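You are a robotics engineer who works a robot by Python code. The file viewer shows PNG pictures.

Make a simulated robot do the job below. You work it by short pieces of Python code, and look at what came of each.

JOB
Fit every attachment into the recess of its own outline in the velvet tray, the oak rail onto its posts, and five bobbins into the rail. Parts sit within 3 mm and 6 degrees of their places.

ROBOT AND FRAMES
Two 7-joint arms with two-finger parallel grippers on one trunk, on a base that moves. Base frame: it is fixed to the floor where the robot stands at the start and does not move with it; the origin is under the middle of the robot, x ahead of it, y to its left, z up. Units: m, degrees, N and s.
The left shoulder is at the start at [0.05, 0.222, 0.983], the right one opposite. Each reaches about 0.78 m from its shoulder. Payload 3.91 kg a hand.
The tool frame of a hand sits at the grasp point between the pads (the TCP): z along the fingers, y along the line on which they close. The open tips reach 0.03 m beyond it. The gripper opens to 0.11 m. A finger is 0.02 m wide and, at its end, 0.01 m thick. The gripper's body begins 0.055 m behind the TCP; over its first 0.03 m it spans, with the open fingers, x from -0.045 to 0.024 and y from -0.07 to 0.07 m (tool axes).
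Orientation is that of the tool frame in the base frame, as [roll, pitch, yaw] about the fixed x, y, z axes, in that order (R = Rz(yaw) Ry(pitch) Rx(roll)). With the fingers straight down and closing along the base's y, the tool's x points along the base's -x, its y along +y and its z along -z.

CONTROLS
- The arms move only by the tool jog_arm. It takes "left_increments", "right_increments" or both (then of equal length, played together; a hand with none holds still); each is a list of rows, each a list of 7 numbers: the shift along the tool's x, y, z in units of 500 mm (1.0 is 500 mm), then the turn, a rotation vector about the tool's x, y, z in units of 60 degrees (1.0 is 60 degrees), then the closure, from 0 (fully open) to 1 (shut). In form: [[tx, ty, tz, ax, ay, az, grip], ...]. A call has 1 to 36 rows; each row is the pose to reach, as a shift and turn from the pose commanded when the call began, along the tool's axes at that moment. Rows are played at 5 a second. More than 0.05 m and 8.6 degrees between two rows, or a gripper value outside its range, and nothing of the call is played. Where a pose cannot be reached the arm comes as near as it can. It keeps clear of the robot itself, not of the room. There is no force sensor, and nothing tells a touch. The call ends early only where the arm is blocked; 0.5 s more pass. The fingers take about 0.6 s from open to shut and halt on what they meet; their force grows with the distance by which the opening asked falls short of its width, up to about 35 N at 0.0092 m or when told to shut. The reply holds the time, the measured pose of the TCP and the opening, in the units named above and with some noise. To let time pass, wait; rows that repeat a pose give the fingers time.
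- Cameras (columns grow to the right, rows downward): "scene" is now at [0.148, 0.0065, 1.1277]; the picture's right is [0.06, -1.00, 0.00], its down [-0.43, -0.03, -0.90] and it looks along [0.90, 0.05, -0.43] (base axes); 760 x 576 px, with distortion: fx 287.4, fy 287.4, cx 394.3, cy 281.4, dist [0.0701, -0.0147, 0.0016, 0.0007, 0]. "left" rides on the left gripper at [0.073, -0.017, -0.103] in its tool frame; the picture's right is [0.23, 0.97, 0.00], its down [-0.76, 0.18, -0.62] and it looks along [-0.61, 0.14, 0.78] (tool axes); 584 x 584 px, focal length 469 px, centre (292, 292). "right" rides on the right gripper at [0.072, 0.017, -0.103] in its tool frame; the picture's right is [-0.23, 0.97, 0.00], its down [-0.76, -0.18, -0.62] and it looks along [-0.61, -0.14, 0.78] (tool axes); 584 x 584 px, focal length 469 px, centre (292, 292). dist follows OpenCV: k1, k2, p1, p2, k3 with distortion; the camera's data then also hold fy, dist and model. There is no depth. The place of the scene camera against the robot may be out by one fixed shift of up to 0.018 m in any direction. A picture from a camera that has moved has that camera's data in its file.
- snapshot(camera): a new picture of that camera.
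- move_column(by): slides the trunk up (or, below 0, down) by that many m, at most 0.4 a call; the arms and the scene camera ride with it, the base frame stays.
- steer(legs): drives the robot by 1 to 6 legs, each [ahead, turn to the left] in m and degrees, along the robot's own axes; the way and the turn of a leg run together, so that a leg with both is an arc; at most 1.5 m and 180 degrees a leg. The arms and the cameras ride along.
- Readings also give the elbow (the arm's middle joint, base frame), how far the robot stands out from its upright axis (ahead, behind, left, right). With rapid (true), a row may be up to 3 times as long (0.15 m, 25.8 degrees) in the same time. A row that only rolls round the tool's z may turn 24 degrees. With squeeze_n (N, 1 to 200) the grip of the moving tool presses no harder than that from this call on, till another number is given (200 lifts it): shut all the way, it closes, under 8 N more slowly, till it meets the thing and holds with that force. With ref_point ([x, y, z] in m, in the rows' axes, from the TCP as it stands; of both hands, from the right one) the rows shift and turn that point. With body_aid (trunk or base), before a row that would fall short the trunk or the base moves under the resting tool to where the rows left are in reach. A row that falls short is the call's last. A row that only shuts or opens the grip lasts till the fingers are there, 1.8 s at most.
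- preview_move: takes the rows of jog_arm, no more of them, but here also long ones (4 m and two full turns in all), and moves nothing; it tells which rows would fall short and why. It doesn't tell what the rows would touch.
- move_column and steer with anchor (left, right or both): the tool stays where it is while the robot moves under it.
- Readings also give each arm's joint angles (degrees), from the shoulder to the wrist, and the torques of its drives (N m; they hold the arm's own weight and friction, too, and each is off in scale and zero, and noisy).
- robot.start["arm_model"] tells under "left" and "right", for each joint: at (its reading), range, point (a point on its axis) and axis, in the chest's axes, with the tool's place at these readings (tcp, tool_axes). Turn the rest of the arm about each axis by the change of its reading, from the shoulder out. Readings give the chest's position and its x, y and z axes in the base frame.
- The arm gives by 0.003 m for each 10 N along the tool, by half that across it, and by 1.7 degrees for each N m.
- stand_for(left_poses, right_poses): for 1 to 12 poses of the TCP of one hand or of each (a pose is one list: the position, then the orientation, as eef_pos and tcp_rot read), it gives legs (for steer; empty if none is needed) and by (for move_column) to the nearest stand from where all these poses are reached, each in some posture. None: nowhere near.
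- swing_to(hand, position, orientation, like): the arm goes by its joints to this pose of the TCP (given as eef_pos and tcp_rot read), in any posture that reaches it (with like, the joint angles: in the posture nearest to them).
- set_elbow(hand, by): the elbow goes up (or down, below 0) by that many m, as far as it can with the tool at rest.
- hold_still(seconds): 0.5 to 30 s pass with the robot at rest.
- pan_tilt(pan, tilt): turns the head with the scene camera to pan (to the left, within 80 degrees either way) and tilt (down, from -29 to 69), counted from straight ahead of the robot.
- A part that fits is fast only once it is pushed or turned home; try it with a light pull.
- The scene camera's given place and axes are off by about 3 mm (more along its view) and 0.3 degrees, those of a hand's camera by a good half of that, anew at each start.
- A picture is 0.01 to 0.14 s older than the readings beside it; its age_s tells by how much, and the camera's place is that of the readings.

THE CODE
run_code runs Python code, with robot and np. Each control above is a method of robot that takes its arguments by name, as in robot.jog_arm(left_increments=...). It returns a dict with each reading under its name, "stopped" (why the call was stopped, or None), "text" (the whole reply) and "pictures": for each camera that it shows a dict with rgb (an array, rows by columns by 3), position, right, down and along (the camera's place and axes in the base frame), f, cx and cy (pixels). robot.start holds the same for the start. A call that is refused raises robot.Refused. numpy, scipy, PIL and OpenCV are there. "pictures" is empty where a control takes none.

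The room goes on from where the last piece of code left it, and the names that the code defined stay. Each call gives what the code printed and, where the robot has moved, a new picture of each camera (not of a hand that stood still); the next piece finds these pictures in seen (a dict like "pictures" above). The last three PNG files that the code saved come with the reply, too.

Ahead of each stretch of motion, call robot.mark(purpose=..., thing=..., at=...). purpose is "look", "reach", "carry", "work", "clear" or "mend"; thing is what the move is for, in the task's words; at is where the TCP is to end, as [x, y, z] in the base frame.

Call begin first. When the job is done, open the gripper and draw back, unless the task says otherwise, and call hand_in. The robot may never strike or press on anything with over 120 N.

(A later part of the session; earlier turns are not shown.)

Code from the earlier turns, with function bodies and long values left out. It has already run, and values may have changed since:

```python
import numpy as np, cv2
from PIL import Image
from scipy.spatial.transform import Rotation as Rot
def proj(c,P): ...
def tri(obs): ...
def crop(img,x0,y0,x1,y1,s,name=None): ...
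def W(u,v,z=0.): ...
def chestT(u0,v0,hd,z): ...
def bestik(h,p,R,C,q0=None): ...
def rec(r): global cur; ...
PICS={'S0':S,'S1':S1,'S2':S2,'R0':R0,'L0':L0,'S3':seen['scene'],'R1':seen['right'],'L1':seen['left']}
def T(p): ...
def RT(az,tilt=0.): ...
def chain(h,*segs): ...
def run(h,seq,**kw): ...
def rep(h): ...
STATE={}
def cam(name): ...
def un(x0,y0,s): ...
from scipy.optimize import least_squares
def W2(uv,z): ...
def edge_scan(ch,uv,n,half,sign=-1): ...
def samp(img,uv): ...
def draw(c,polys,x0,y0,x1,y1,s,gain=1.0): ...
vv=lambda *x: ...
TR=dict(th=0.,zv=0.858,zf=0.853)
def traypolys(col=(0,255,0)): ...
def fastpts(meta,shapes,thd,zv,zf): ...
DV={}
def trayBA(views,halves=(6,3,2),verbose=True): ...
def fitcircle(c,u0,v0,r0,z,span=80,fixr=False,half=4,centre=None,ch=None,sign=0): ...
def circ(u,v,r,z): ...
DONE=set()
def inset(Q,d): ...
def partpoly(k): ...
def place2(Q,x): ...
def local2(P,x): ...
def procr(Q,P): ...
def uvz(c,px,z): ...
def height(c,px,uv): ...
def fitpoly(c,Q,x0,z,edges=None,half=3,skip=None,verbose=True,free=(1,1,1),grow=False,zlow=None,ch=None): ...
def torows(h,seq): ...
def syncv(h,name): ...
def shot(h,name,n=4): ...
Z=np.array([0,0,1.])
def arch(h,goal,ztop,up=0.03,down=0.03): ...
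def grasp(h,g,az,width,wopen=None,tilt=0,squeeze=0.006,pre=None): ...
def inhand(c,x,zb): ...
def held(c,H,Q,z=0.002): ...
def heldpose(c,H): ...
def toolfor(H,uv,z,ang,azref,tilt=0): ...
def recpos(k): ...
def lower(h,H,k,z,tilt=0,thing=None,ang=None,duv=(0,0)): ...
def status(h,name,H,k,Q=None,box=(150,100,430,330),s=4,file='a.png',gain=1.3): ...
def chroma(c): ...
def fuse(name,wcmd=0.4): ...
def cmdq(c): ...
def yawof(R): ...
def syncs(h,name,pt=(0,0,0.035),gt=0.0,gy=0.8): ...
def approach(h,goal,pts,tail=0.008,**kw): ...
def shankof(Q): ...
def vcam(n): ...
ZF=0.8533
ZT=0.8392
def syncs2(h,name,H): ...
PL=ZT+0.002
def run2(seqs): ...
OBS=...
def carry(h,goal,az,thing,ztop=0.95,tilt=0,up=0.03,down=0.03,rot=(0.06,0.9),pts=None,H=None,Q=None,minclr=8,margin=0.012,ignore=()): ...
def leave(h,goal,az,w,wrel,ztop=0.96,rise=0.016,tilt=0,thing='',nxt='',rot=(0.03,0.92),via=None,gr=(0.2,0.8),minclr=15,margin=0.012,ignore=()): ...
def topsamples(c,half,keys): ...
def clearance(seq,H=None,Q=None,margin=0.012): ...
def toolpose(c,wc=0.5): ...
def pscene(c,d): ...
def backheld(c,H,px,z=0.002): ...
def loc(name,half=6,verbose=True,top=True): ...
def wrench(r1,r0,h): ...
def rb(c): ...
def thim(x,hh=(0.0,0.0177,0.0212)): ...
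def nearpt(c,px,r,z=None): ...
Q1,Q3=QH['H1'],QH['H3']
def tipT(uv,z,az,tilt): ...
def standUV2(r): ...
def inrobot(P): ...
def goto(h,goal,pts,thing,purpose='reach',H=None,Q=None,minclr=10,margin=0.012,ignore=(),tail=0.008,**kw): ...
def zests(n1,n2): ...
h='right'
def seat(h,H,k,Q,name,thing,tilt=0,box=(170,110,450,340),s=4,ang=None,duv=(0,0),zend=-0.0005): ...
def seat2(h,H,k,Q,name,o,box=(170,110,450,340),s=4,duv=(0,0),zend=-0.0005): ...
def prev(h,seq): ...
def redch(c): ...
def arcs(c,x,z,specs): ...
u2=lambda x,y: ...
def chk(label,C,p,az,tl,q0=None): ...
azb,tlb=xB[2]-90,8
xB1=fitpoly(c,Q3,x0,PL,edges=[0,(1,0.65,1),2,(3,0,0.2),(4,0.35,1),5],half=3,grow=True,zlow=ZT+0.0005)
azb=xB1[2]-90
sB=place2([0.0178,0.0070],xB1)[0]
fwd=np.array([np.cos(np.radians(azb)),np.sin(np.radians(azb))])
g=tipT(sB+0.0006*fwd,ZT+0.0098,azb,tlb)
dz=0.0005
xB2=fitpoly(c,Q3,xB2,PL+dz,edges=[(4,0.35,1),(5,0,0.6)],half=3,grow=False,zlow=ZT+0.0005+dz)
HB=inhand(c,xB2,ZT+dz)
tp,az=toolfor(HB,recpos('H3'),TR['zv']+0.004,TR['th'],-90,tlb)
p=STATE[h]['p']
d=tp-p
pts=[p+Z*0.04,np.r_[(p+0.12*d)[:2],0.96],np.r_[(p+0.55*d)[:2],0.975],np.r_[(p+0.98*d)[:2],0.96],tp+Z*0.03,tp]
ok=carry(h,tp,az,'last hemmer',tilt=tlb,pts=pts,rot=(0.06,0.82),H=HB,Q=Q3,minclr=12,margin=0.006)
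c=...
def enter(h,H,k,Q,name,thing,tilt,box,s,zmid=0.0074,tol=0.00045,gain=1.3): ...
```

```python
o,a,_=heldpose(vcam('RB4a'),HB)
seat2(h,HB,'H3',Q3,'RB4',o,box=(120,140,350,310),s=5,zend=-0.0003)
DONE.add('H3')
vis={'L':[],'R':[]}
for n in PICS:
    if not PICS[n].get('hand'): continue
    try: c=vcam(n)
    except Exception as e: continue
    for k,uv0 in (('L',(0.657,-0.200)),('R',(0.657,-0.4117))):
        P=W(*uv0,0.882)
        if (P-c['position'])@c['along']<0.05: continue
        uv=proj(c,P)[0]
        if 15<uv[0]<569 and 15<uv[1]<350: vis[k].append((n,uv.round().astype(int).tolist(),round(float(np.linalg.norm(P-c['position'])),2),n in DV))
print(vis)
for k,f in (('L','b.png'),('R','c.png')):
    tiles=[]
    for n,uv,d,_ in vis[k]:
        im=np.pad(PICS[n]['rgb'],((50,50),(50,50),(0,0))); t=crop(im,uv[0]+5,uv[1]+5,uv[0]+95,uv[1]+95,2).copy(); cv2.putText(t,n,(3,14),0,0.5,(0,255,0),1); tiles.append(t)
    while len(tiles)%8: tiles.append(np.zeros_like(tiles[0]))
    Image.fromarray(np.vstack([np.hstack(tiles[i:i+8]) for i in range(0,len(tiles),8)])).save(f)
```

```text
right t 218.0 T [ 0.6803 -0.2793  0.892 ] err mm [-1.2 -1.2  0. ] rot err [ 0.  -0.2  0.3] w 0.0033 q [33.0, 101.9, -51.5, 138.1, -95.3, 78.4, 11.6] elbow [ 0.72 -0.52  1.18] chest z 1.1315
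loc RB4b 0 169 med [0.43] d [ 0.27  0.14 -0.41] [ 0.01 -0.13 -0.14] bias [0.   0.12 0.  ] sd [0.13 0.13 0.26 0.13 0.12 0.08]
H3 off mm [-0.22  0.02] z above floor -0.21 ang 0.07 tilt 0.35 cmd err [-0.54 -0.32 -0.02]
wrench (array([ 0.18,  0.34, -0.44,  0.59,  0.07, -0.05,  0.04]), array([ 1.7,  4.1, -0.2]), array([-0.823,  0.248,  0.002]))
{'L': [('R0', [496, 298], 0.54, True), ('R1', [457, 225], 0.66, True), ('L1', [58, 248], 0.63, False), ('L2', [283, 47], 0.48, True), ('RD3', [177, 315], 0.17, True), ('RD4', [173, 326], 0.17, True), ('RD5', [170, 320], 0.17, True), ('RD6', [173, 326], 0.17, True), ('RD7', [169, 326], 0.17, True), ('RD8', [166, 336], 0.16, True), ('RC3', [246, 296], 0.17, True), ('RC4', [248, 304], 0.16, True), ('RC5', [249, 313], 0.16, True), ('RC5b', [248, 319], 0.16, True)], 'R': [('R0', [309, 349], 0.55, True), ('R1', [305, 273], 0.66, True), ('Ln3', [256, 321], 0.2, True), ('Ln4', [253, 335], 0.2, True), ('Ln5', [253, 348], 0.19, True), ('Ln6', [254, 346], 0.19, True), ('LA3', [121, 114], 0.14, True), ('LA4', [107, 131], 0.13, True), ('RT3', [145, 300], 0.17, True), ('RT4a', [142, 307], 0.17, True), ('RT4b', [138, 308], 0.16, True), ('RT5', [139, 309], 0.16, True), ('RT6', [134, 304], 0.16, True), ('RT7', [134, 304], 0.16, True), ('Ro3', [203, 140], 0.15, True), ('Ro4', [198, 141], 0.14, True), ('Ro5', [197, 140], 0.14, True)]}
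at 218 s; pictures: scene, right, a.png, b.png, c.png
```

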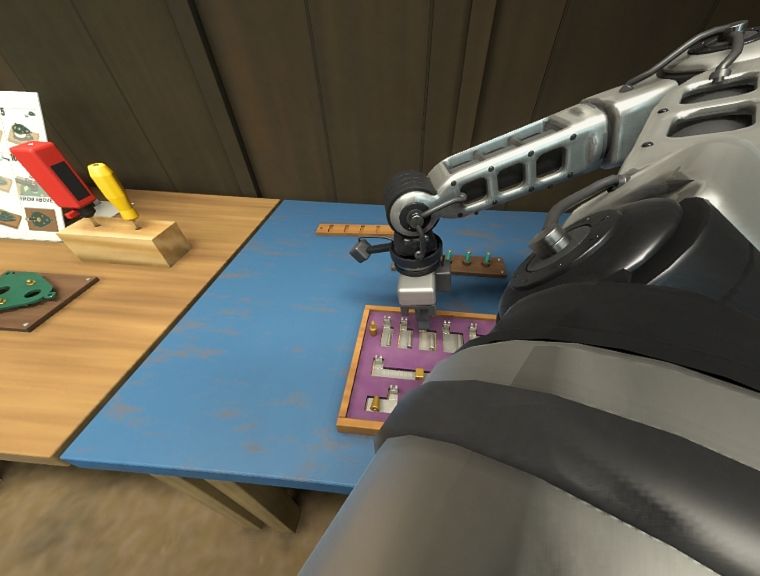

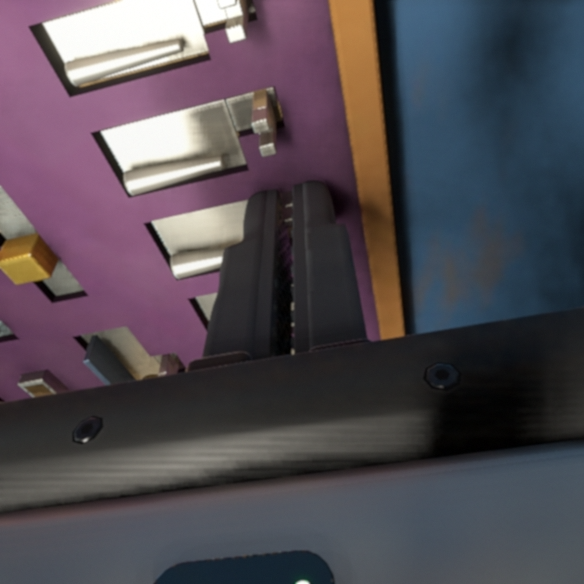

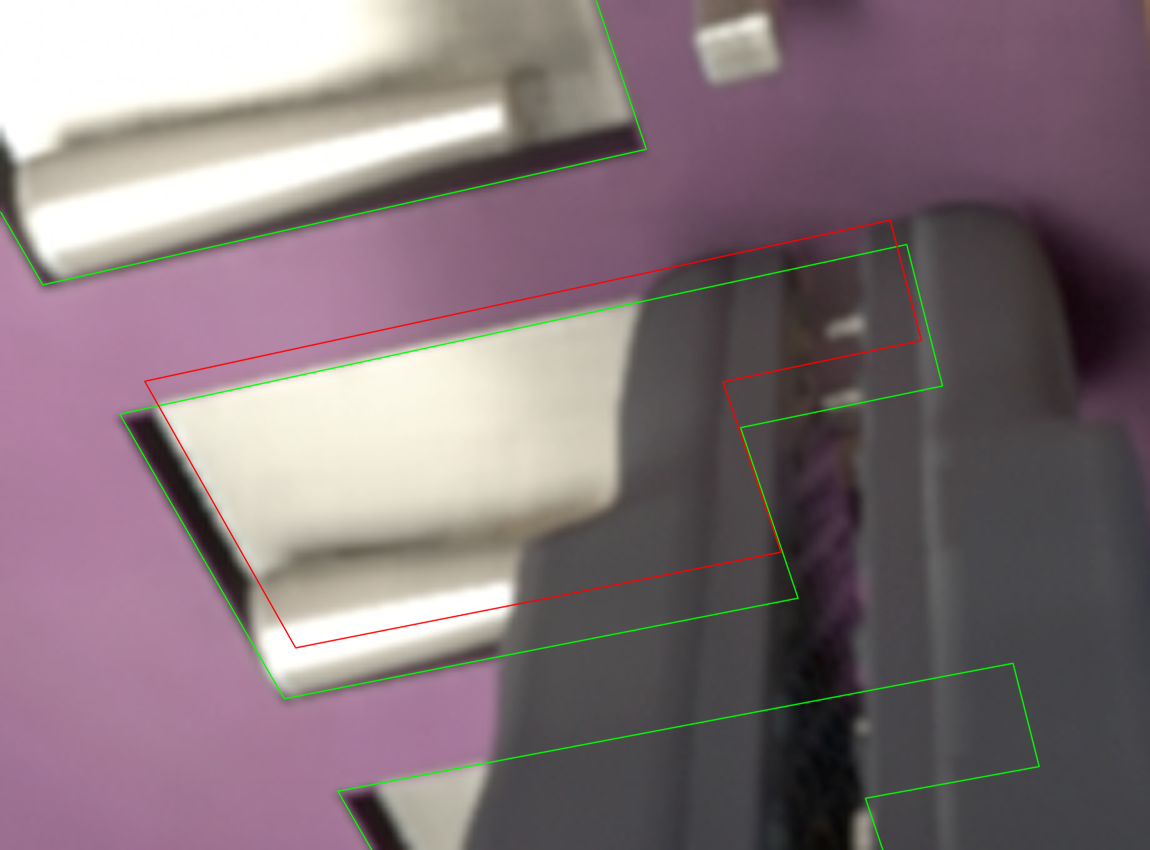

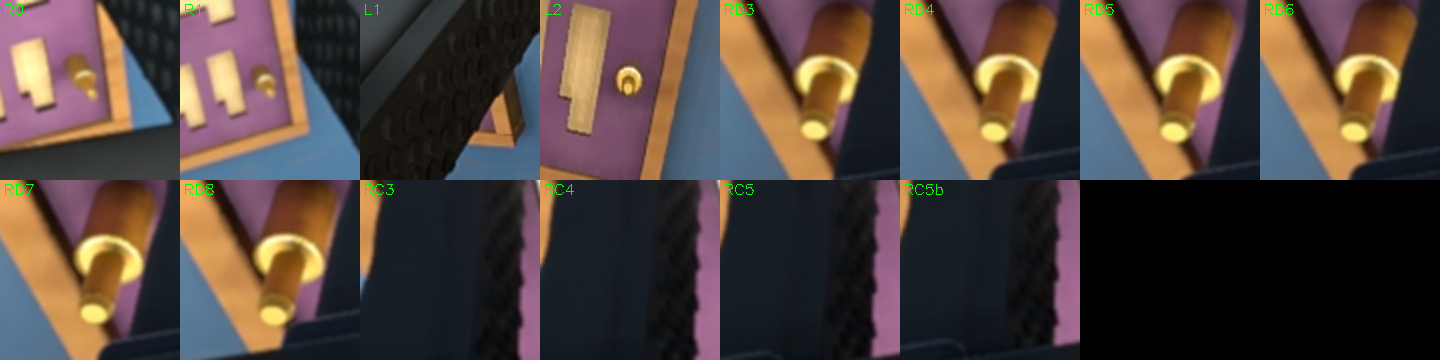

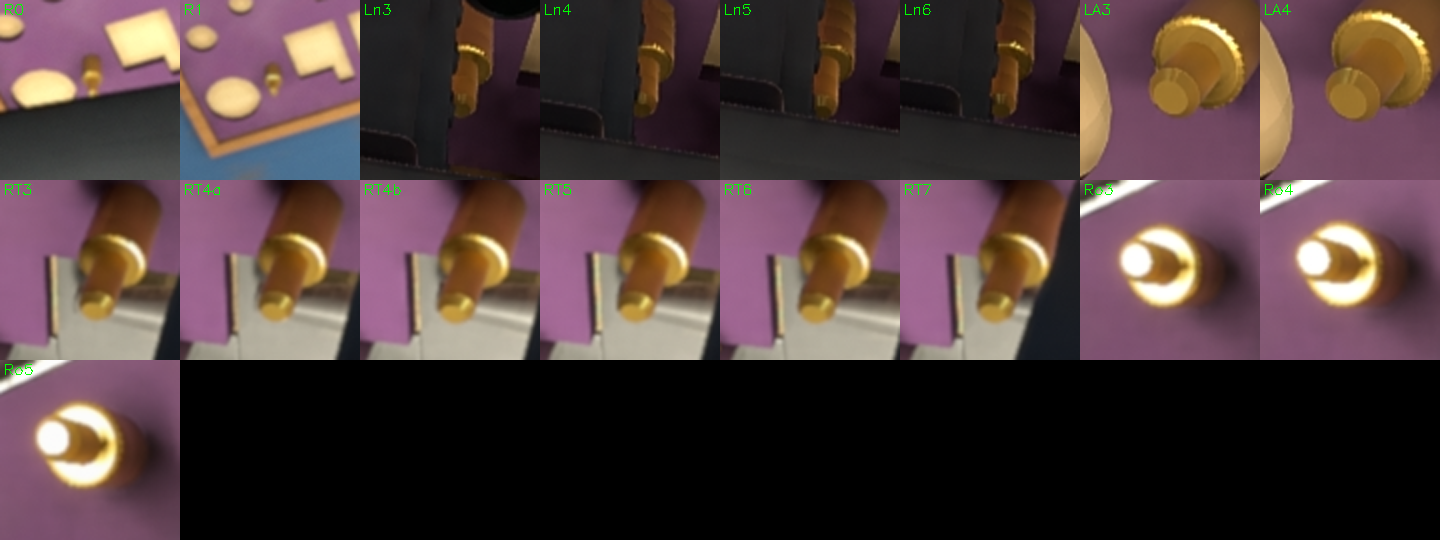

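```python
tiles=[]; meta=[]
for k,n in (('R','LA3'),('R','RT3'),('R','Ro3'),('R','Ln4'),('L','RD3'),('L','L2')):
    uv=[v for v in vis[k] if v[0]==n][0][1]; x0,y0=uv[0]-40,uv[1]-40
    if y0<0: y0=0
    t=draw(vcam(n),[],x0,y0,x0+80,y0+80,6,1.3); cv2.putText(t,n,(3,14),0,0.5,(0,255,0),1); tiles.append(t); meta.append((n,x0,y0))
print(meta)
Image.fromarray(np.vstack([np.hstack(tiles[:3]),np.hstack(tiles[3:])])).save('a.png')
```

```text
[('LA3', 81, 74), ('RT3', 105, 260), ('Ro3', 163, 100), ('Ln4', 213, 295), ('RD3', 137, 275), ('L2', 243, 7)]
at 218 s; pictures: a.png
```

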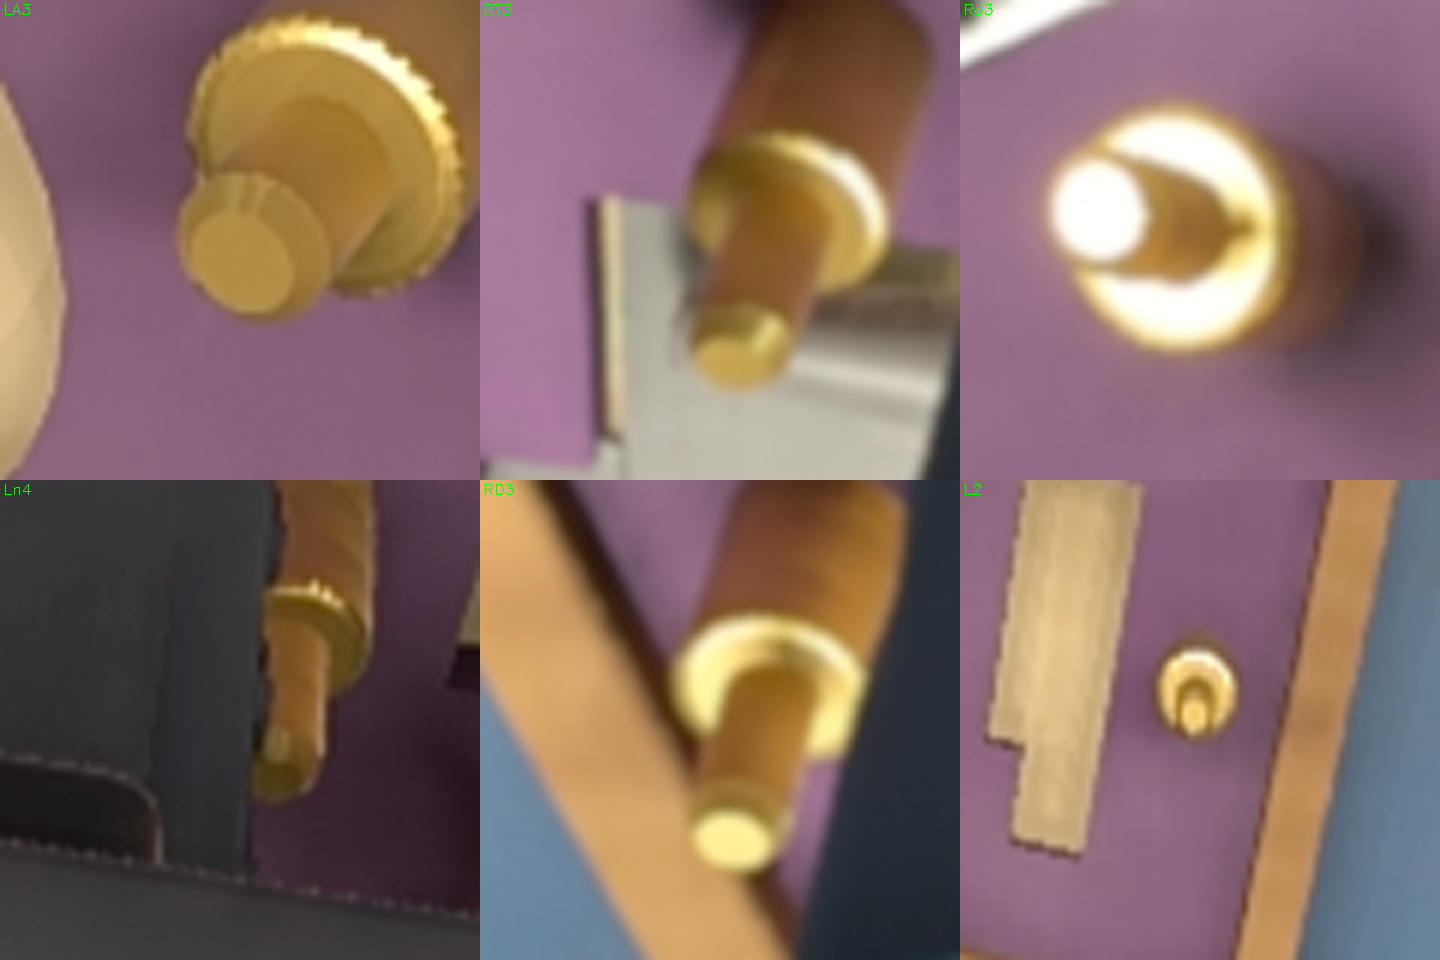

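```python
def px(i,x,y): n,x0,y0=meta[i]; return un(x0,y0,6)(x-480*(i%3),y-480*(i//3))
cs=[vcam(m[0]) for m in meta]
tipR,e=tri([(cs[0],px(0,241,263)),(cs[1],px(1,735,362)),(cs[2],px(2,1099,210)),(cs[3],px(3,279,779))]); print('tipR',T(tipR),e)
shR,e=tri([(cs[0],px(0,323,166)),(cs[1],px(1,783,224)),(cs[2],px(2,1177,230))]); print('shR',T(shR),e)
zt_=tipR[2]; zs_=shR[2]
print('L tip',uvz(cs[4],px(4,733,838),zt_),uvz(cs[5],px(5,1193,712),zt_),'L sh',uvz(cs[4],px(4,770,699),zs_),uvz(cs[5],px(5,1197,696),zs_))
tipL,e=tri([(cs[4],px(4,733,838)),(cs[5],px(5,1193,712))]); print(T(tipL),e)
# sizes
d=lambda i,a,b,z: 1000*np.linalg.norm(np.diff(uvz(cs[i],[px(i,*a),px(i,*b)],z),axis=0))
print('tip flat',d(0,(200,228),(283,298),zt_),'pin',d(0,(192,190),(320,292),zt_-0.0015),'shoulder',d(2,(1177,106),(1177,352),zs_))
for i in range(6):
    c=cs[i]; k=T(tipR)[:2] if i<4 else T(tipL)[:2]
    tiles[i]=draw(c,[(circ(*k,0.0018,zt_),(255,0,0)),(circ(*k,0.0025,zt_-0.0015),(0,0,255)),(circ(*k,0.0055,zs_),(0,255,0)),(circ(*k,0.0025,zs_),(0,255,0)),(circ(*k,0.006,TR['zv']),(0,255,255))],meta[i][1],meta[i][2],meta[i][1]+80,meta[i][2]+80,6,1.3)
Image.fromarray(np.vstack([np.hstack(tiles[:3]),np.hstack(tiles[3:])])).save('a.png')
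```

```text
tipR [ 0.65477784 -0.40952759  0.88933038] [1.3317765654395433, 0.24165465834125918, 0.2761307636560223, 0.7483137933471432]
shR [ 0.65483291 -0.40968192  0.87718192] [0.2738525527436218, 0.4663612839761007, 0.6764546984772514]
L tip [[ 0.65397009 -0.2010293 ]] [[ 0.65430081 -0.20153634]] L sh [[ 0.65420285 -0.201088  ]] [[ 0.6543767  -0.20111539]]
[ 0.65428691 -0.20140968  0.88976775] [0.44989719451516424, 0.18213346389822924]
tip flat 3.915024136957117 pin 5.9554735257661315 shoulder 11.947476747733726
at 218 s; pictures: a.png
```

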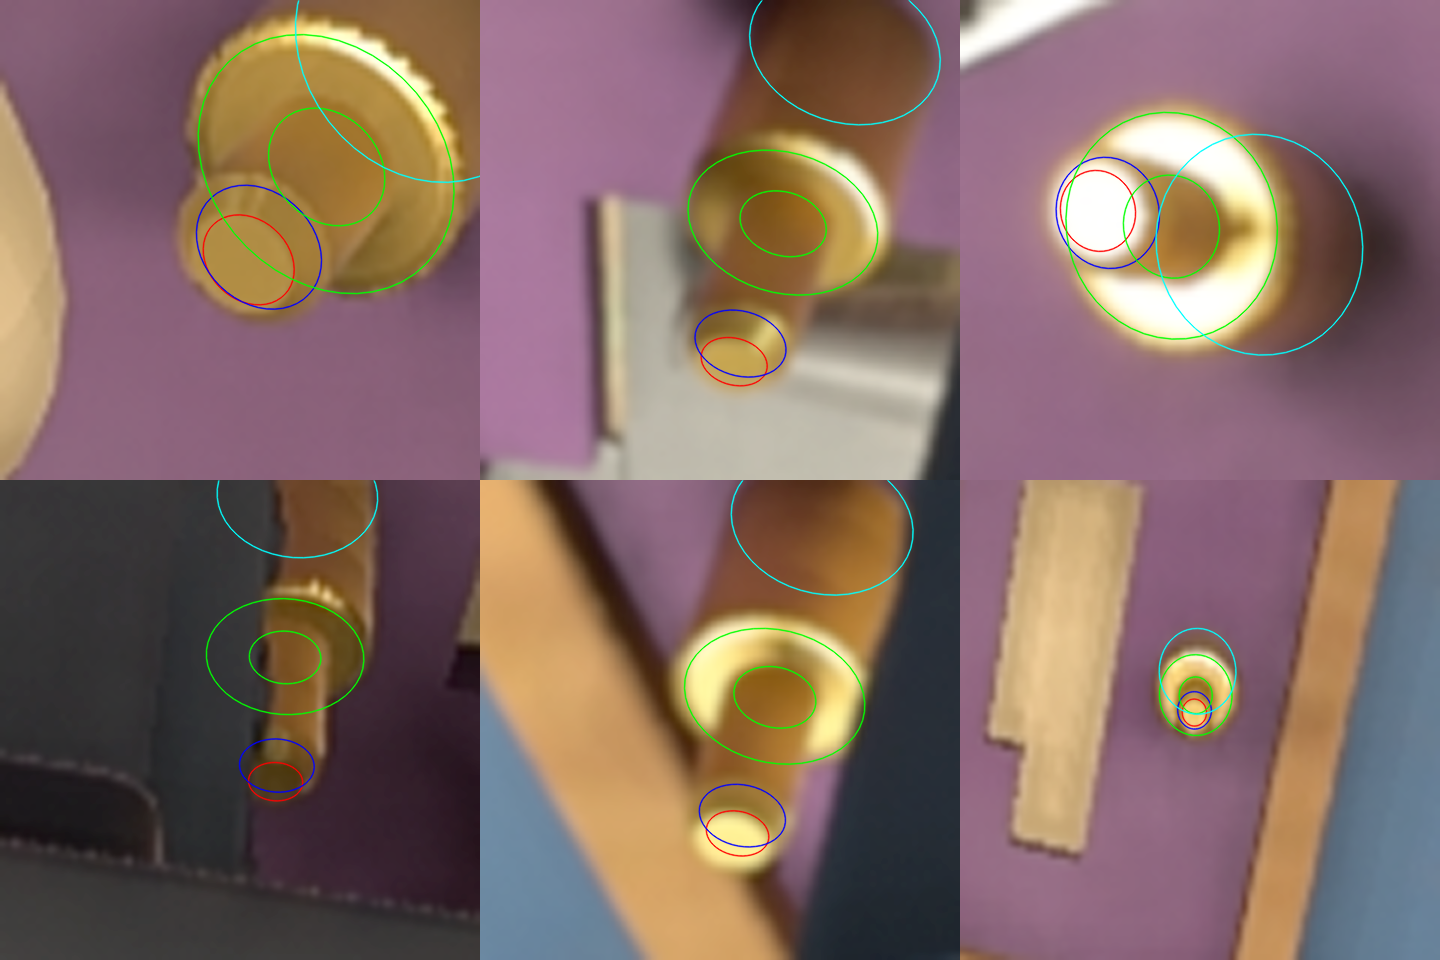

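```python
PR=np.array([0.6547,-0.4095]); PLf=np.array([0.6544,-0.2013]); ZPIN=0.8893; ZSH=0.8772
OBS['postR']=(*PR,0.006,0.889); OBS['postL']=(*PLf,0.006,0.889)
xr=np.array([0.9872,-0.1172,4.05]); azr=-90+xr[2]
goal=W(*xr[:2],ZT+0.030+0.038)
p=STATE[h]['p']; d=goal-p; d[2]=0
via=[p+Z*0.045,np.r_[(p+0.1*d)[:2],0.955],np.r_[(p+0.55*d)[:2],0.96],np.r_[(p+0.92*d)[:2],0.945]]
ok=leave(h,goal,azr,0.066,0.011,rise=0.022,tilt=0,thing='last hemmer',nxt='oak rail',rot=(0.08,0.8),via=via,margin=0.006,gr=(0.25,0.8))
RW,RL,RTH=0.021,0.1135,0.0075
Qr=np.array([(RW,RL),(RW,-RL),(-RW,-RL),(-RW,RL)])
def slotpoly(i): return np.array([(.0165,.0045),(.0165,-.0045),(-.0165,-.0045),(-.0165,.0045)])+[0,0.04*i]
def railpolys(x,z): return [(W2(place2(Qr,x),z),(255,0,0))]+[(W2(place2(slotpoly(i),x),z),(0,255,0)) for i in range(-2,3)]+[(circ(*place2([0,s*0.104],x)[0],0.0032,z),(0,255,0)) for s in(-1,1)]
if ok:
    shot(h,'Rr1'); fuse('Rr1',0.5); c=cam('Rr1')
    Image.fromarray(draw(c,railpolys(xr,ZT+RTH),150,0,450,390,3,1.1)).save('a.png')
```

```text
rows 17 clearance {'postL': 111}
right t 219.0 T [ 0.6803 -0.2795  0.892 ] err mm [-1.2 -1.4  0. ] rot err [ 0.2  -0.3   0.11] w 0.0114 q [33.0, 102.0, -51.5, 138.2, -95.3, 78.4, 11.6] elbow [ 0.72 -0.52  1.18] chest z 1.1315
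right t 222.7 T [ 0.9863 -0.1159  0.9072] err mm [-0.9  1.3  0. ] rot err [ 0.22 -0.29 -0.15] w 0.0653 q [72.7, 46.7, -44.4, 30.6, -124.3, 95.1, -55.5] elbow [ 0.75 -0.28  1.08] chest z 1.1315
at 223 s; pictures: scene, right, a.png
```

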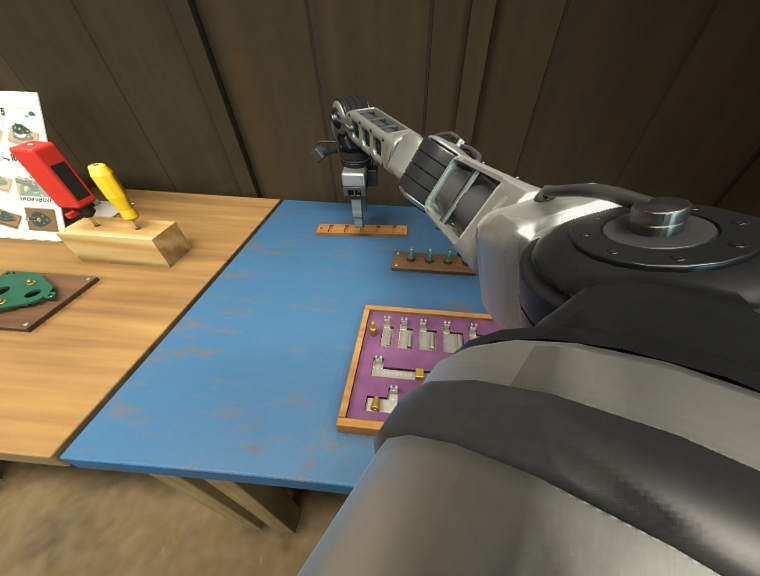

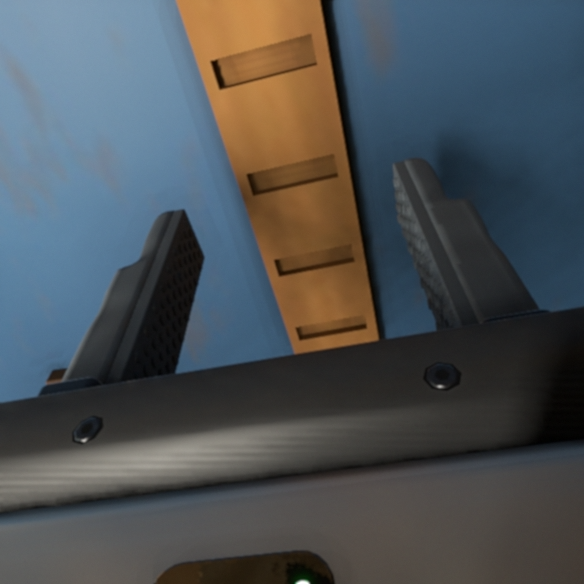

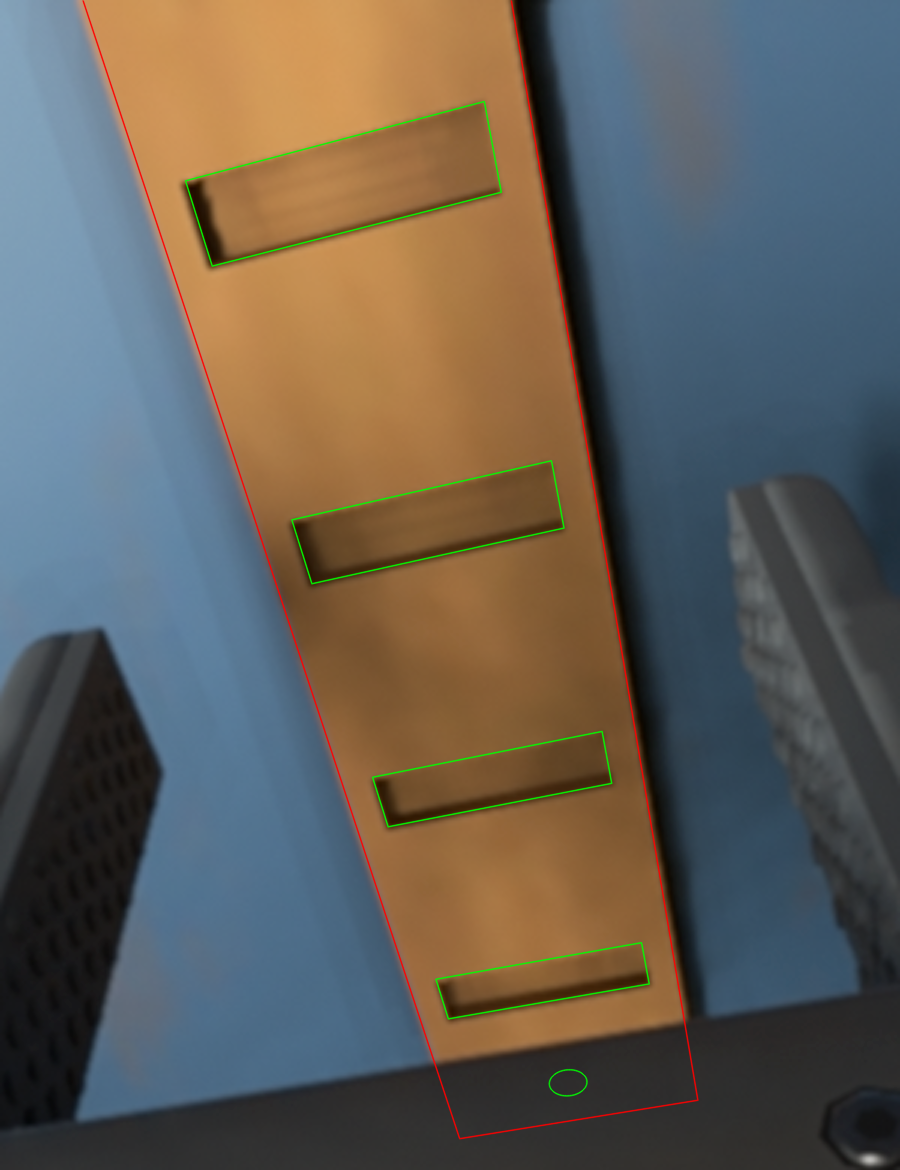

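```python
open('lib14.py','w').write('''
def railsamples(slots=range(-2,3),ylim=(-0.11,0.11)):
    q=[];n=[];g=[]
    for s in(-1,1):
        for y in np.arange(ylim[0],ylim[1],0.002): q.append((s*RW,y)); n.append((s,0)); g.append(0 if s<0 else 1)
    for i in slots:
        for s in(-1,1):
            for x in np.linspace(-.014,.014,12): q.append((x,0.04*i+s*.0045)); n.append((0,-s)); g.append(2 if s<0 else 3)
            for y in np.linspace(-.0028,.0028,4): q.append((s*.0165,0.04*i+y)); n.append((-s,0)); g.append(4 if s<0 else 5)
    return np.array(q),np.array(n,float),np.array(g)
def fitrail(c,P0,R0,slots=range(-2,3),sig=(2,2,.6,.2,.2,1),half=3,skip=None,verbose=True,ylim=(-0.11,0.11)):
    """P0,R0: pose of the rail's top face in the base frame; n points off the wood"""
    q,n,g=railsamples(slots,ylim); d=np.zeros(10); r_=c['rgb'].astype(np.float32)
    ch1=r_[...,0]-0.7*r_[...,2]; ch2=r_[...,0]
    def pose_(d): return P0+R0@d[:3]/1000,R0@Rot.from_rotvec(np.radians(d[3:6])).as_matrix()
    def pts(d,e=0):
        P,R=pose_(d); qq=q+e+n*(np.where(g<2,d[6],np.where(g<4,d[7],d[8]))/1000)[:,None]
        return proj(c,P+np.c_[qq,np.zeros(len(q))]@R.T)
    for hf in (half,2.5,2):
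        uv=pts(d); t=pts(d,1e-4*np.c_[-n[:,1],n[:,0]])-uv; N=np.c_[-t[:,1],t[:,0]]; N/=np.linalg.norm(N,axis=1,keepdims=True); N*=np.sign((N*(pts(d,1e-4*n)-uv)).sum(1))[:,None]
        o1,g1=edge_scan(ch1,uv,N,hf,-1); o2,g2=edge_scan(ch2,uv,N,hf,-1); o=np.where(g<2,o1,o2); gg=np.where(g<2,g1,g2); X=uv+o[:,None]*N
        ci=samp(c['rgb'],X-3*N); co=samp(c['rgb'],X+3*N)
        ok=(uv.min(1)>4)&(uv.max(1)<579)&(uv[:,1]<395-0.16*uv[:,0])&(ci[:,0]>1.6*ci[:,2])&(ci[:,0]>1.12*ci[:,1])&(gg>3)&(np.abs(o)<hf)
        if skip is not None: ok&=~skip(uv,q)
        e=lambda d:((pts(d)-X)*N).sum(1)
        s=least_squares(lambda d:np.r_[0.5*(np.sign(e(d))*np.sqrt(np.log1p((e(d)/0.3)**2)))[ok],d[:6]/np.array(sig),d[6:]/0.15],d); d=s.x
    if verbose: print('rail',d.round(2)[:9],{int(k):(int((ok&(g==k)).sum()),round(float(np.median(np.abs(e(d)[ok&(g==k)]))),2)) for k in set(g[ok])},'sd',np.sqrt(np.diag(np.linalg.inv(s.jac.T@s.jac))).round(2)[:6])
    return pose_(d)
def Rz(a): return Rot.from_euler('z',a+8,degrees=True).as_matrix()
def rpolys(P,R):
    f=lambda Q:P+np.c_[Q,np.zeros(len(Q))]@R.T; a=np.linspace(0,6.283,24)
    return [(f(Qr),(255,0,0))]+[(f(slotpoly(i)),(0,255,0)) for i in range(-2,3)]+[(f(0.0032*np.c_[np.cos(a),np.sin(a)]+[0,s*0.104]),(0,255,0)) for s in(-1,1)]
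def rdesc(P,R):
    print('rail top at',T(P).round(4),'yaw',round(np.degrees(np.arctan2(R[1,0],R[0,0]))-8,2),'slope along',round(np.degrees(R[2,1]),2),'across',round(np.degrees(R[2,0]),2))
''')
exec(open('lib14.py').read())
P1,R1=fitrail(c,W(*xr[:2],ZT+RTH),Rz(xr[2]),sig=(2,2,1.0,.2,.2,1)); rdesc(P1,R1)
for n in ('Rw1','Rw2'):
    cc=cam(n); print(n)
# slot depth from the dark end wall
u=un(150,0,3); s1=place2(slotpoly(1),[*T(P1)[:2],xr[2]])
Image.fromarray(draw(c,[],200,20,340,215,6,1.3)).save('a.png')
```

```text
rail [-0.01 -0.03  0.56  0.02 -0.01  0.2   0.23 -0.09 -0.11] {0: (75, 0.04), 1: (71, 0.03), 2: (48, 0.19), 3: (48, 0.17), 4: (16, 0.24), 5: (16, 0.14)} sd [0.03 0.09 0.22 0.11 0.18 0.03]
rail top at [ 0.9872 -0.1172  0.8473] yaw 4.25 slope along 0.02 across 0.01
Rw1
Rw2
at 223 s; pictures: a.png
```

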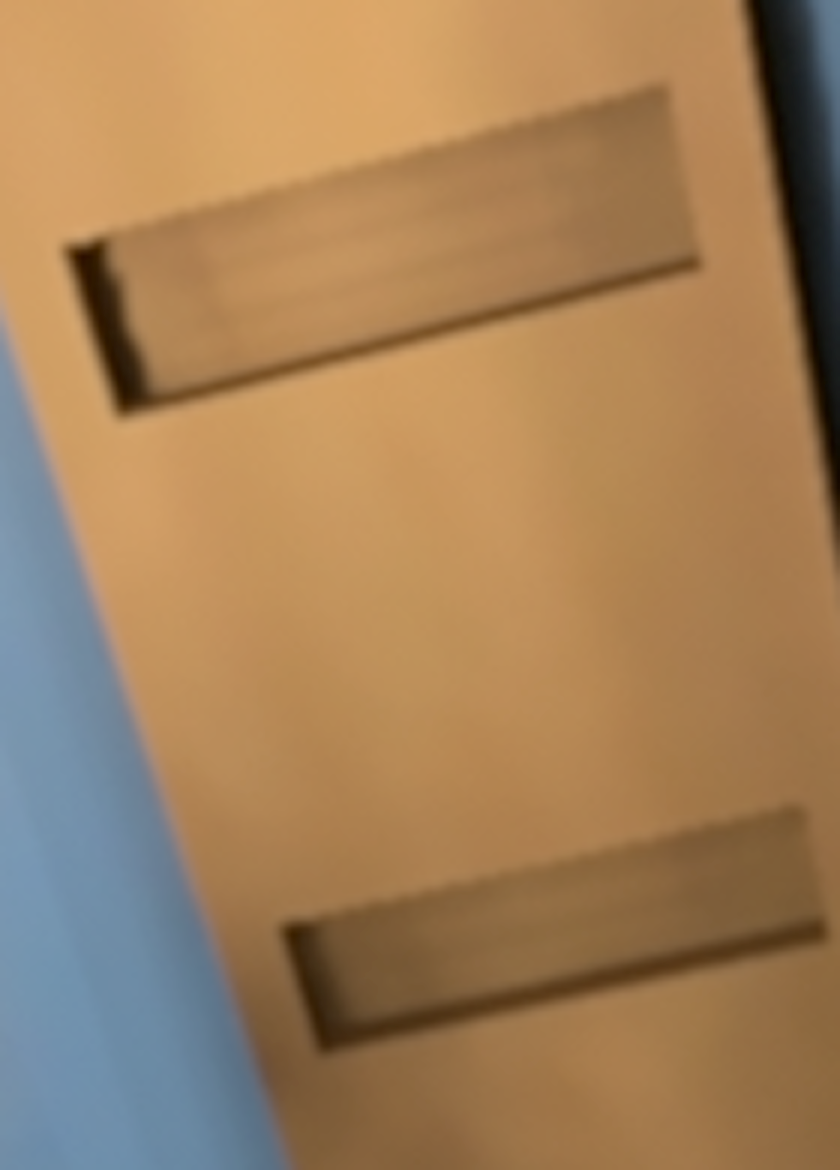

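```python
RTH=0.008
syncs(h,'Rr1',gt=0.6)
azr=-90+4.25; g=W(*T(P1)[:2],ZT+0.0324)
robot.mark(purpose="reach",thing="oak rail",at=g.tolist())
grasp(h,g,azr,0.042,wopen=0.052,squeeze=0.010)
shot(h,'Rr2'); fuse('Rr2',0.5); c=cam('Rr2')
nofing=lambda uv,q:(np.abs(q[:,0])>0.02)&(q[:,1]<0.012)
P2,R2=fitrail(c,P1,R1,sig=(2,2,1.0,.3,.3,1),skip=nofing); rdesc(P2,R2)
Image.fromarray(draw(c,rpolys(P2,R2),150,0,450,390,3,1.3)).save('a.png')
```

```text
sync [-0.1   0.43  0.44] [ 0.21 -0.32 -0.16]
right t 224.6 T [ 0.9859 -0.1166  0.8717] err mm [-1.3  0.6  0.1] rot err [0.18 0.21 0.25] w 0.0414 q [70.7, 44.6, -44.9, 25.6, -123.6, 90.4, -58.1] elbow [ 0.74 -0.27  1.07] chest z 1.1315
rail [-0.95  0.21  0.47  0.2   0.08  0.08  0.1  -0.11 -0.11] {0: (27, 0.03), 1: (22, 0.04), 2: (34, 0.07), 3: (32, 0.11), 4: (9, 0.03), 5: (10, 0.06)} sd [0.05 0.09 0.21 0.17 0.24 0.06]
rail top at [ 0.9862 -0.1171  0.8477] yaw 4.33 slope along 0.21 across -0.08
at 225 s; pictures: scene, right, a.png
```

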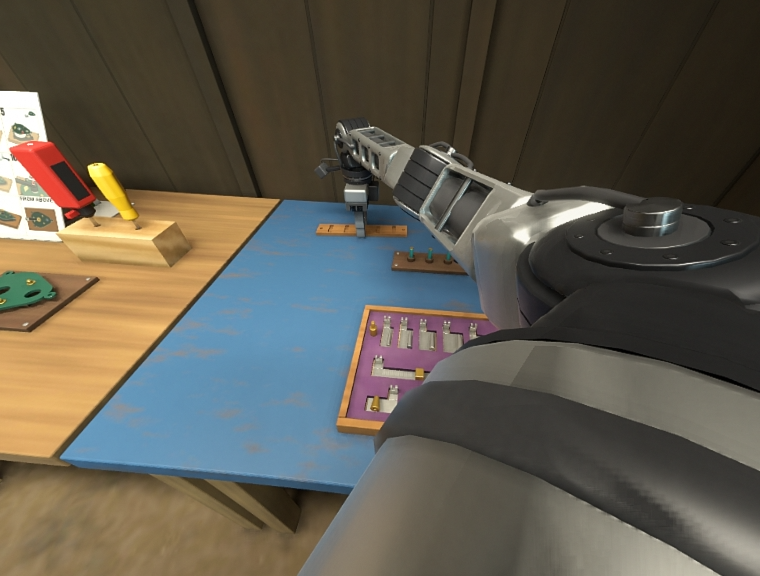

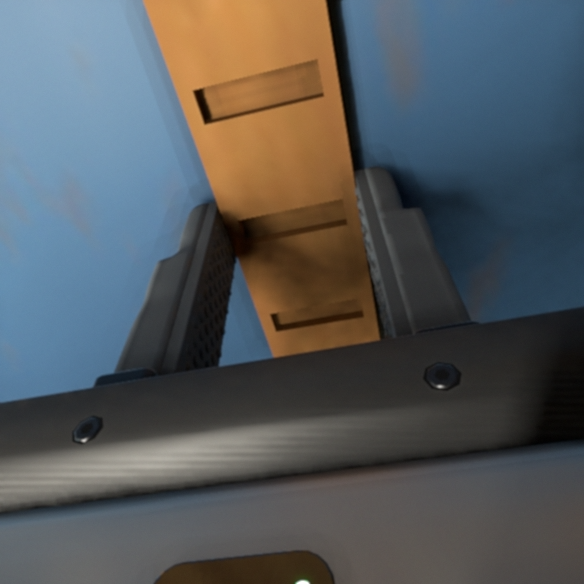

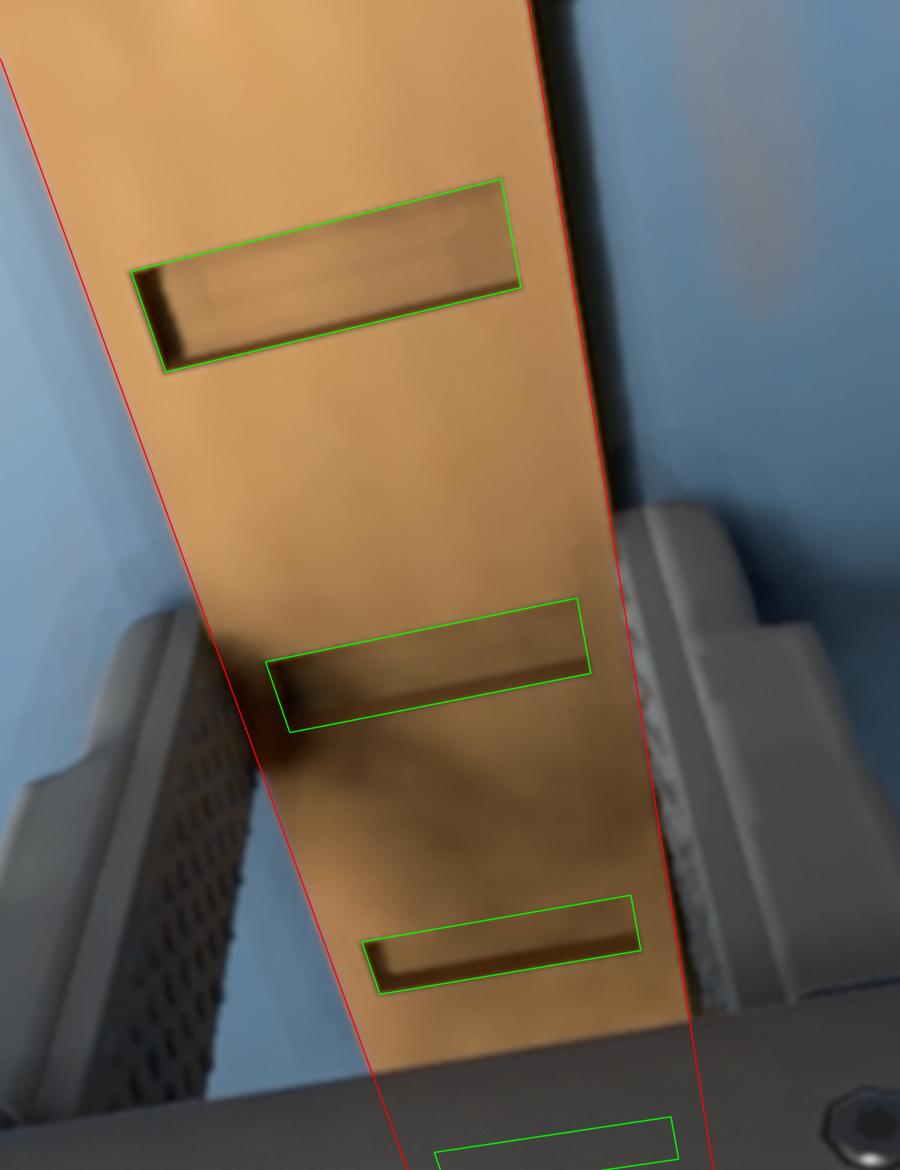

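```python
pt,Rt=c['tp']; Hr=(Rt.T@(P2-pt),Rt.T@R2); print(Hr)
def cornerT(P,az,tilt): return P-RT(az,tilt)@np.array([-0.01,0,0.03])
for th in (25,33,42):
    C=chestT(0.2495,-0.301,th,1.132); print('== th',th)
    chk('rail place',C,tipT((0.6546,-0.3054),0.879,-90,0),-90,0)
    for v0,v1 in ((-0.256,-0.2254),(-0.424,-0.3854)):
        pp=cornerT(W(0.652,v1,0.886),0,-42); qp,e,el=bestik('right',pp,RT(0,-42),C,[85,50,-95,90,-55,90,-110]); print(' place',v1,qp,e,T(el).round(2))
        for azk in (0,20,40):
            pk=cornerT(W(0.90,v0,0.874),azk,48); q=qp
            for f in np.linspace(0.15,1,6):
                q,e,el=bestik('right',pp+(pk-pp)*f+Z*0.06*np.sin(np.pi*f),RT(azk*f,-42+90*f),C,q)
            print('   pick az',azk,q,e,T(el).round(2))
```

```text
(array([-4.44812281e-05,  9.05041980e-06,  2.44952843e-02]), array([[-2.31280171e-03,  9.99996999e-01, -8.07603179e-04],
       [ 9.99995223e-01,  2.31114015e-03, -2.05231408e-03],
       [-2.05044144e-03, -8.12345917e-04, -9.99997568e-01]]))
== th 25
rail place     az    -90 tl    0 [93, 50, -100, 122, -93, 82, 6] 0.0 [ 0.66 -0.59  1.14]
 place -0.2254 [  89.   30. -103.   77.  -48.   92. -112.] 0.0 [ 0.69 -0.49  1.12]
   pick az 0 [  88.   36. -110.   95. -144.   72.  -78.] 0.0 [ 0.68 -0.52  1.12]
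   pick az 20 [  75.   49.  -92.  100. -150.   59. -103.] 0.0 [ 0.66 -0.59  1.08]
   pick az 40 [  63.   55.  -76.   98. -136.   43. -139.] 0.0 [ 0.64 -0.63  1.05]
 place -0.3854 [  90.   58. -104.   96.  -55.   96. -119.] 0.0 [ 0.65 -0.63  1.13]
   pick az 0 [  66.   69.  -84.  111. -154.   65.  -95.] 0.0 [ 0.61 -0.68  1.08]
   pick az 20 [  42.   75.  -58.  110. -145.   45. -123.] 0.0 [ 0.57 -0.71  1.07]
   pick az 40 [  44.   80.  -61.  101. -110.   28. -168.] 0.0 [ 0.57 -0.72  1.09]
== th 33
rail place     az    -90 tl    0 [89, 63, -97, 129, -95, 85, 9] 0.0 [ 0.68 -0.59  1.13]
 place -0.2254 [  87.   43. -100.   87.  -51.   90. -108.] 0.0 [ 0.71 -0.49  1.12]
   pick az 0 [  85.   50. -107.  103. -148.   76.  -77.] 0.0 [ 0.7  -0.52  1.11]
   pick az 20 [  68.   61.  -85.  108. -153.   61. -102.] 0.0 [ 0.67 -0.59  1.07]
   pick az 40 [  54.   67.  -69.  105. -139.   42. -134.] 0.0 [ 0.65 -0.63  1.06]
 place -0.3854 [  83.   72.  -96.  104.  -57.   97. -116.] 0.0 [ 0.66 -0.64  1.12]
   pick az 0 [  47.   81.  -68.  117. -155.   65.  -92.] 0.0 [ 0.61 -0.67  1.09]
   pick az 20 [  26.   91.  -50.  115. -150.   38. -108.] 0.0 [ 0.59 -0.7   1.13]
   pick az 40 [  23.   95.  -51.  106. -112.   16. -157.] 0.0 [ 0.58 -0.71  1.15]
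== th 42
rail place     az    -90 tl    0 [78, 78, -86, 136, -97, 87, 10] 0.0 [ 0.68 -0.59  1.12]
 place -0.2254 [  83.   59.  -95.   97.  -54.   89. -104.] 0.0 [ 0.73 -0.51  1.11]
   pick az 0 [  79.   65. -100.  111. -151.   80.  -77.] 0.0 [ 0.71 -0.53  1.1 ]
   pick az 20 [  52.   75.  -71.  115. -155.   62. -100.] 0.0 [ 0.68 -0.59  1.08]
   pick az 40 [  25.   81.  -43.  112. -141.   40. -128.] 0.0 [ 0.66 -0.63  1.08]
 place -0.3854 [  55.   87.  -69.  110.  -59.   97. -117.] 0.0 [ 0.66 -0.63  1.12]
   pick az 0 [  26.   98.  -57.  122. -157.   58.  -77.] 0.0 [ 0.64 -0.65  1.16]
   pick az 20 [  74.  105. -102.  119. -154.   35. -105.] 0.0 [ 0.59 -0.69  1.14]
   pick az 40 [  54.  108.  -88.  110. -114.    9. -154.] 0.0 [ 0.59 -0.69  1.18]
at 225 s; pictures: none, as the robot has not moved
```

```python
PC=(PR+PLf)/2; ANG=np.degrees(np.arctan2(-(PLf-PR)[0],(PLf-PR)[1])); print(PC,ANG)
Hrb=(Hr[0]-Hr[1]@np.array([0,0,RTH]),Hr[1])
tp,azp=toolfor(Hrb,PC,ZPIN+0.005,ANG,-90); print(T(tp),azp)
mid=tp+W(0.045,0,0.028)
p=STATE[h]['p']; d=mid-p; d[2]=0
pts=[p+Z*0.05,np.r_[(p+0.05*d)[:2],0.965],np.r_[(p+0.55*d)[:2],0.97],mid]
seq=chain(h,dict(pts=pts,az=azp,rot=(0.1,0.9),vstart=0.005,vend=0.005,acc=0.008,v=0.036))
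Qrd=np.array([(RW,RL),(RW,0),(RW,-RL),(-RW,-RL),(-RW,0),(-RW,RL)])
cl=clearance(seq,Hrb,Qrd,margin=0.015); t=prev(h,seq); print(len(seq),cl,t)
if min(cl.values())>15 and 'every row' in t:
    robot.mark(purpose="carry",thing="oak rail",at=(tp-Z*0.017).tolist()); run(h,seq)
    shot(h,'Rr3')
    r=rec(robot.steer(legs=[[0,-37]],anchor='right')); print(r['stopped'],r['robot x, y, heading']); rep(h)
    robot.mark(purpose="look",thing="tray",at=STATE[h]['p'].tolist())
    r=rec(robot.pan_tilt(pan=-20,tilt=45)); print(r['stopped'])
    shot(h,'Rr4')
```

```text
[ 0.65455 -0.3054 ] 0.08255870296764016
[ 0.65452439 -0.30536208  0.92679526] -89.78492712326434
16 {'bob0': 40, 'bob1': 43} every row is in reach
right t 228.3 T [ 0.7001 -0.306   0.9545] err mm [ 0.6 -0.7 -0.3] rot err [ 0.2  -0.1   0.18] w 0.0415 q [41.8, 123.3, -54.0, 139.7, -78.9, 67.2, -7.2] elbow [ 0.65 -0.57  1.25] chest z 1.1315
None [0.2872, -0.2639, 31.9]
right t 234.2 T [ 0.6992 -0.3056  0.9542] err mm [-0.3 -0.2 -0.6] rot err [-0.1   0.3   0.48] w 0.0415 q [60.3, 40.7, -49.8, 111.7, -104.8, 115.5, -6.8] elbow [ 0.65 -0.57  1.03] chest z 1.1309
None
at 236 s; pictures: scene, right, left
```

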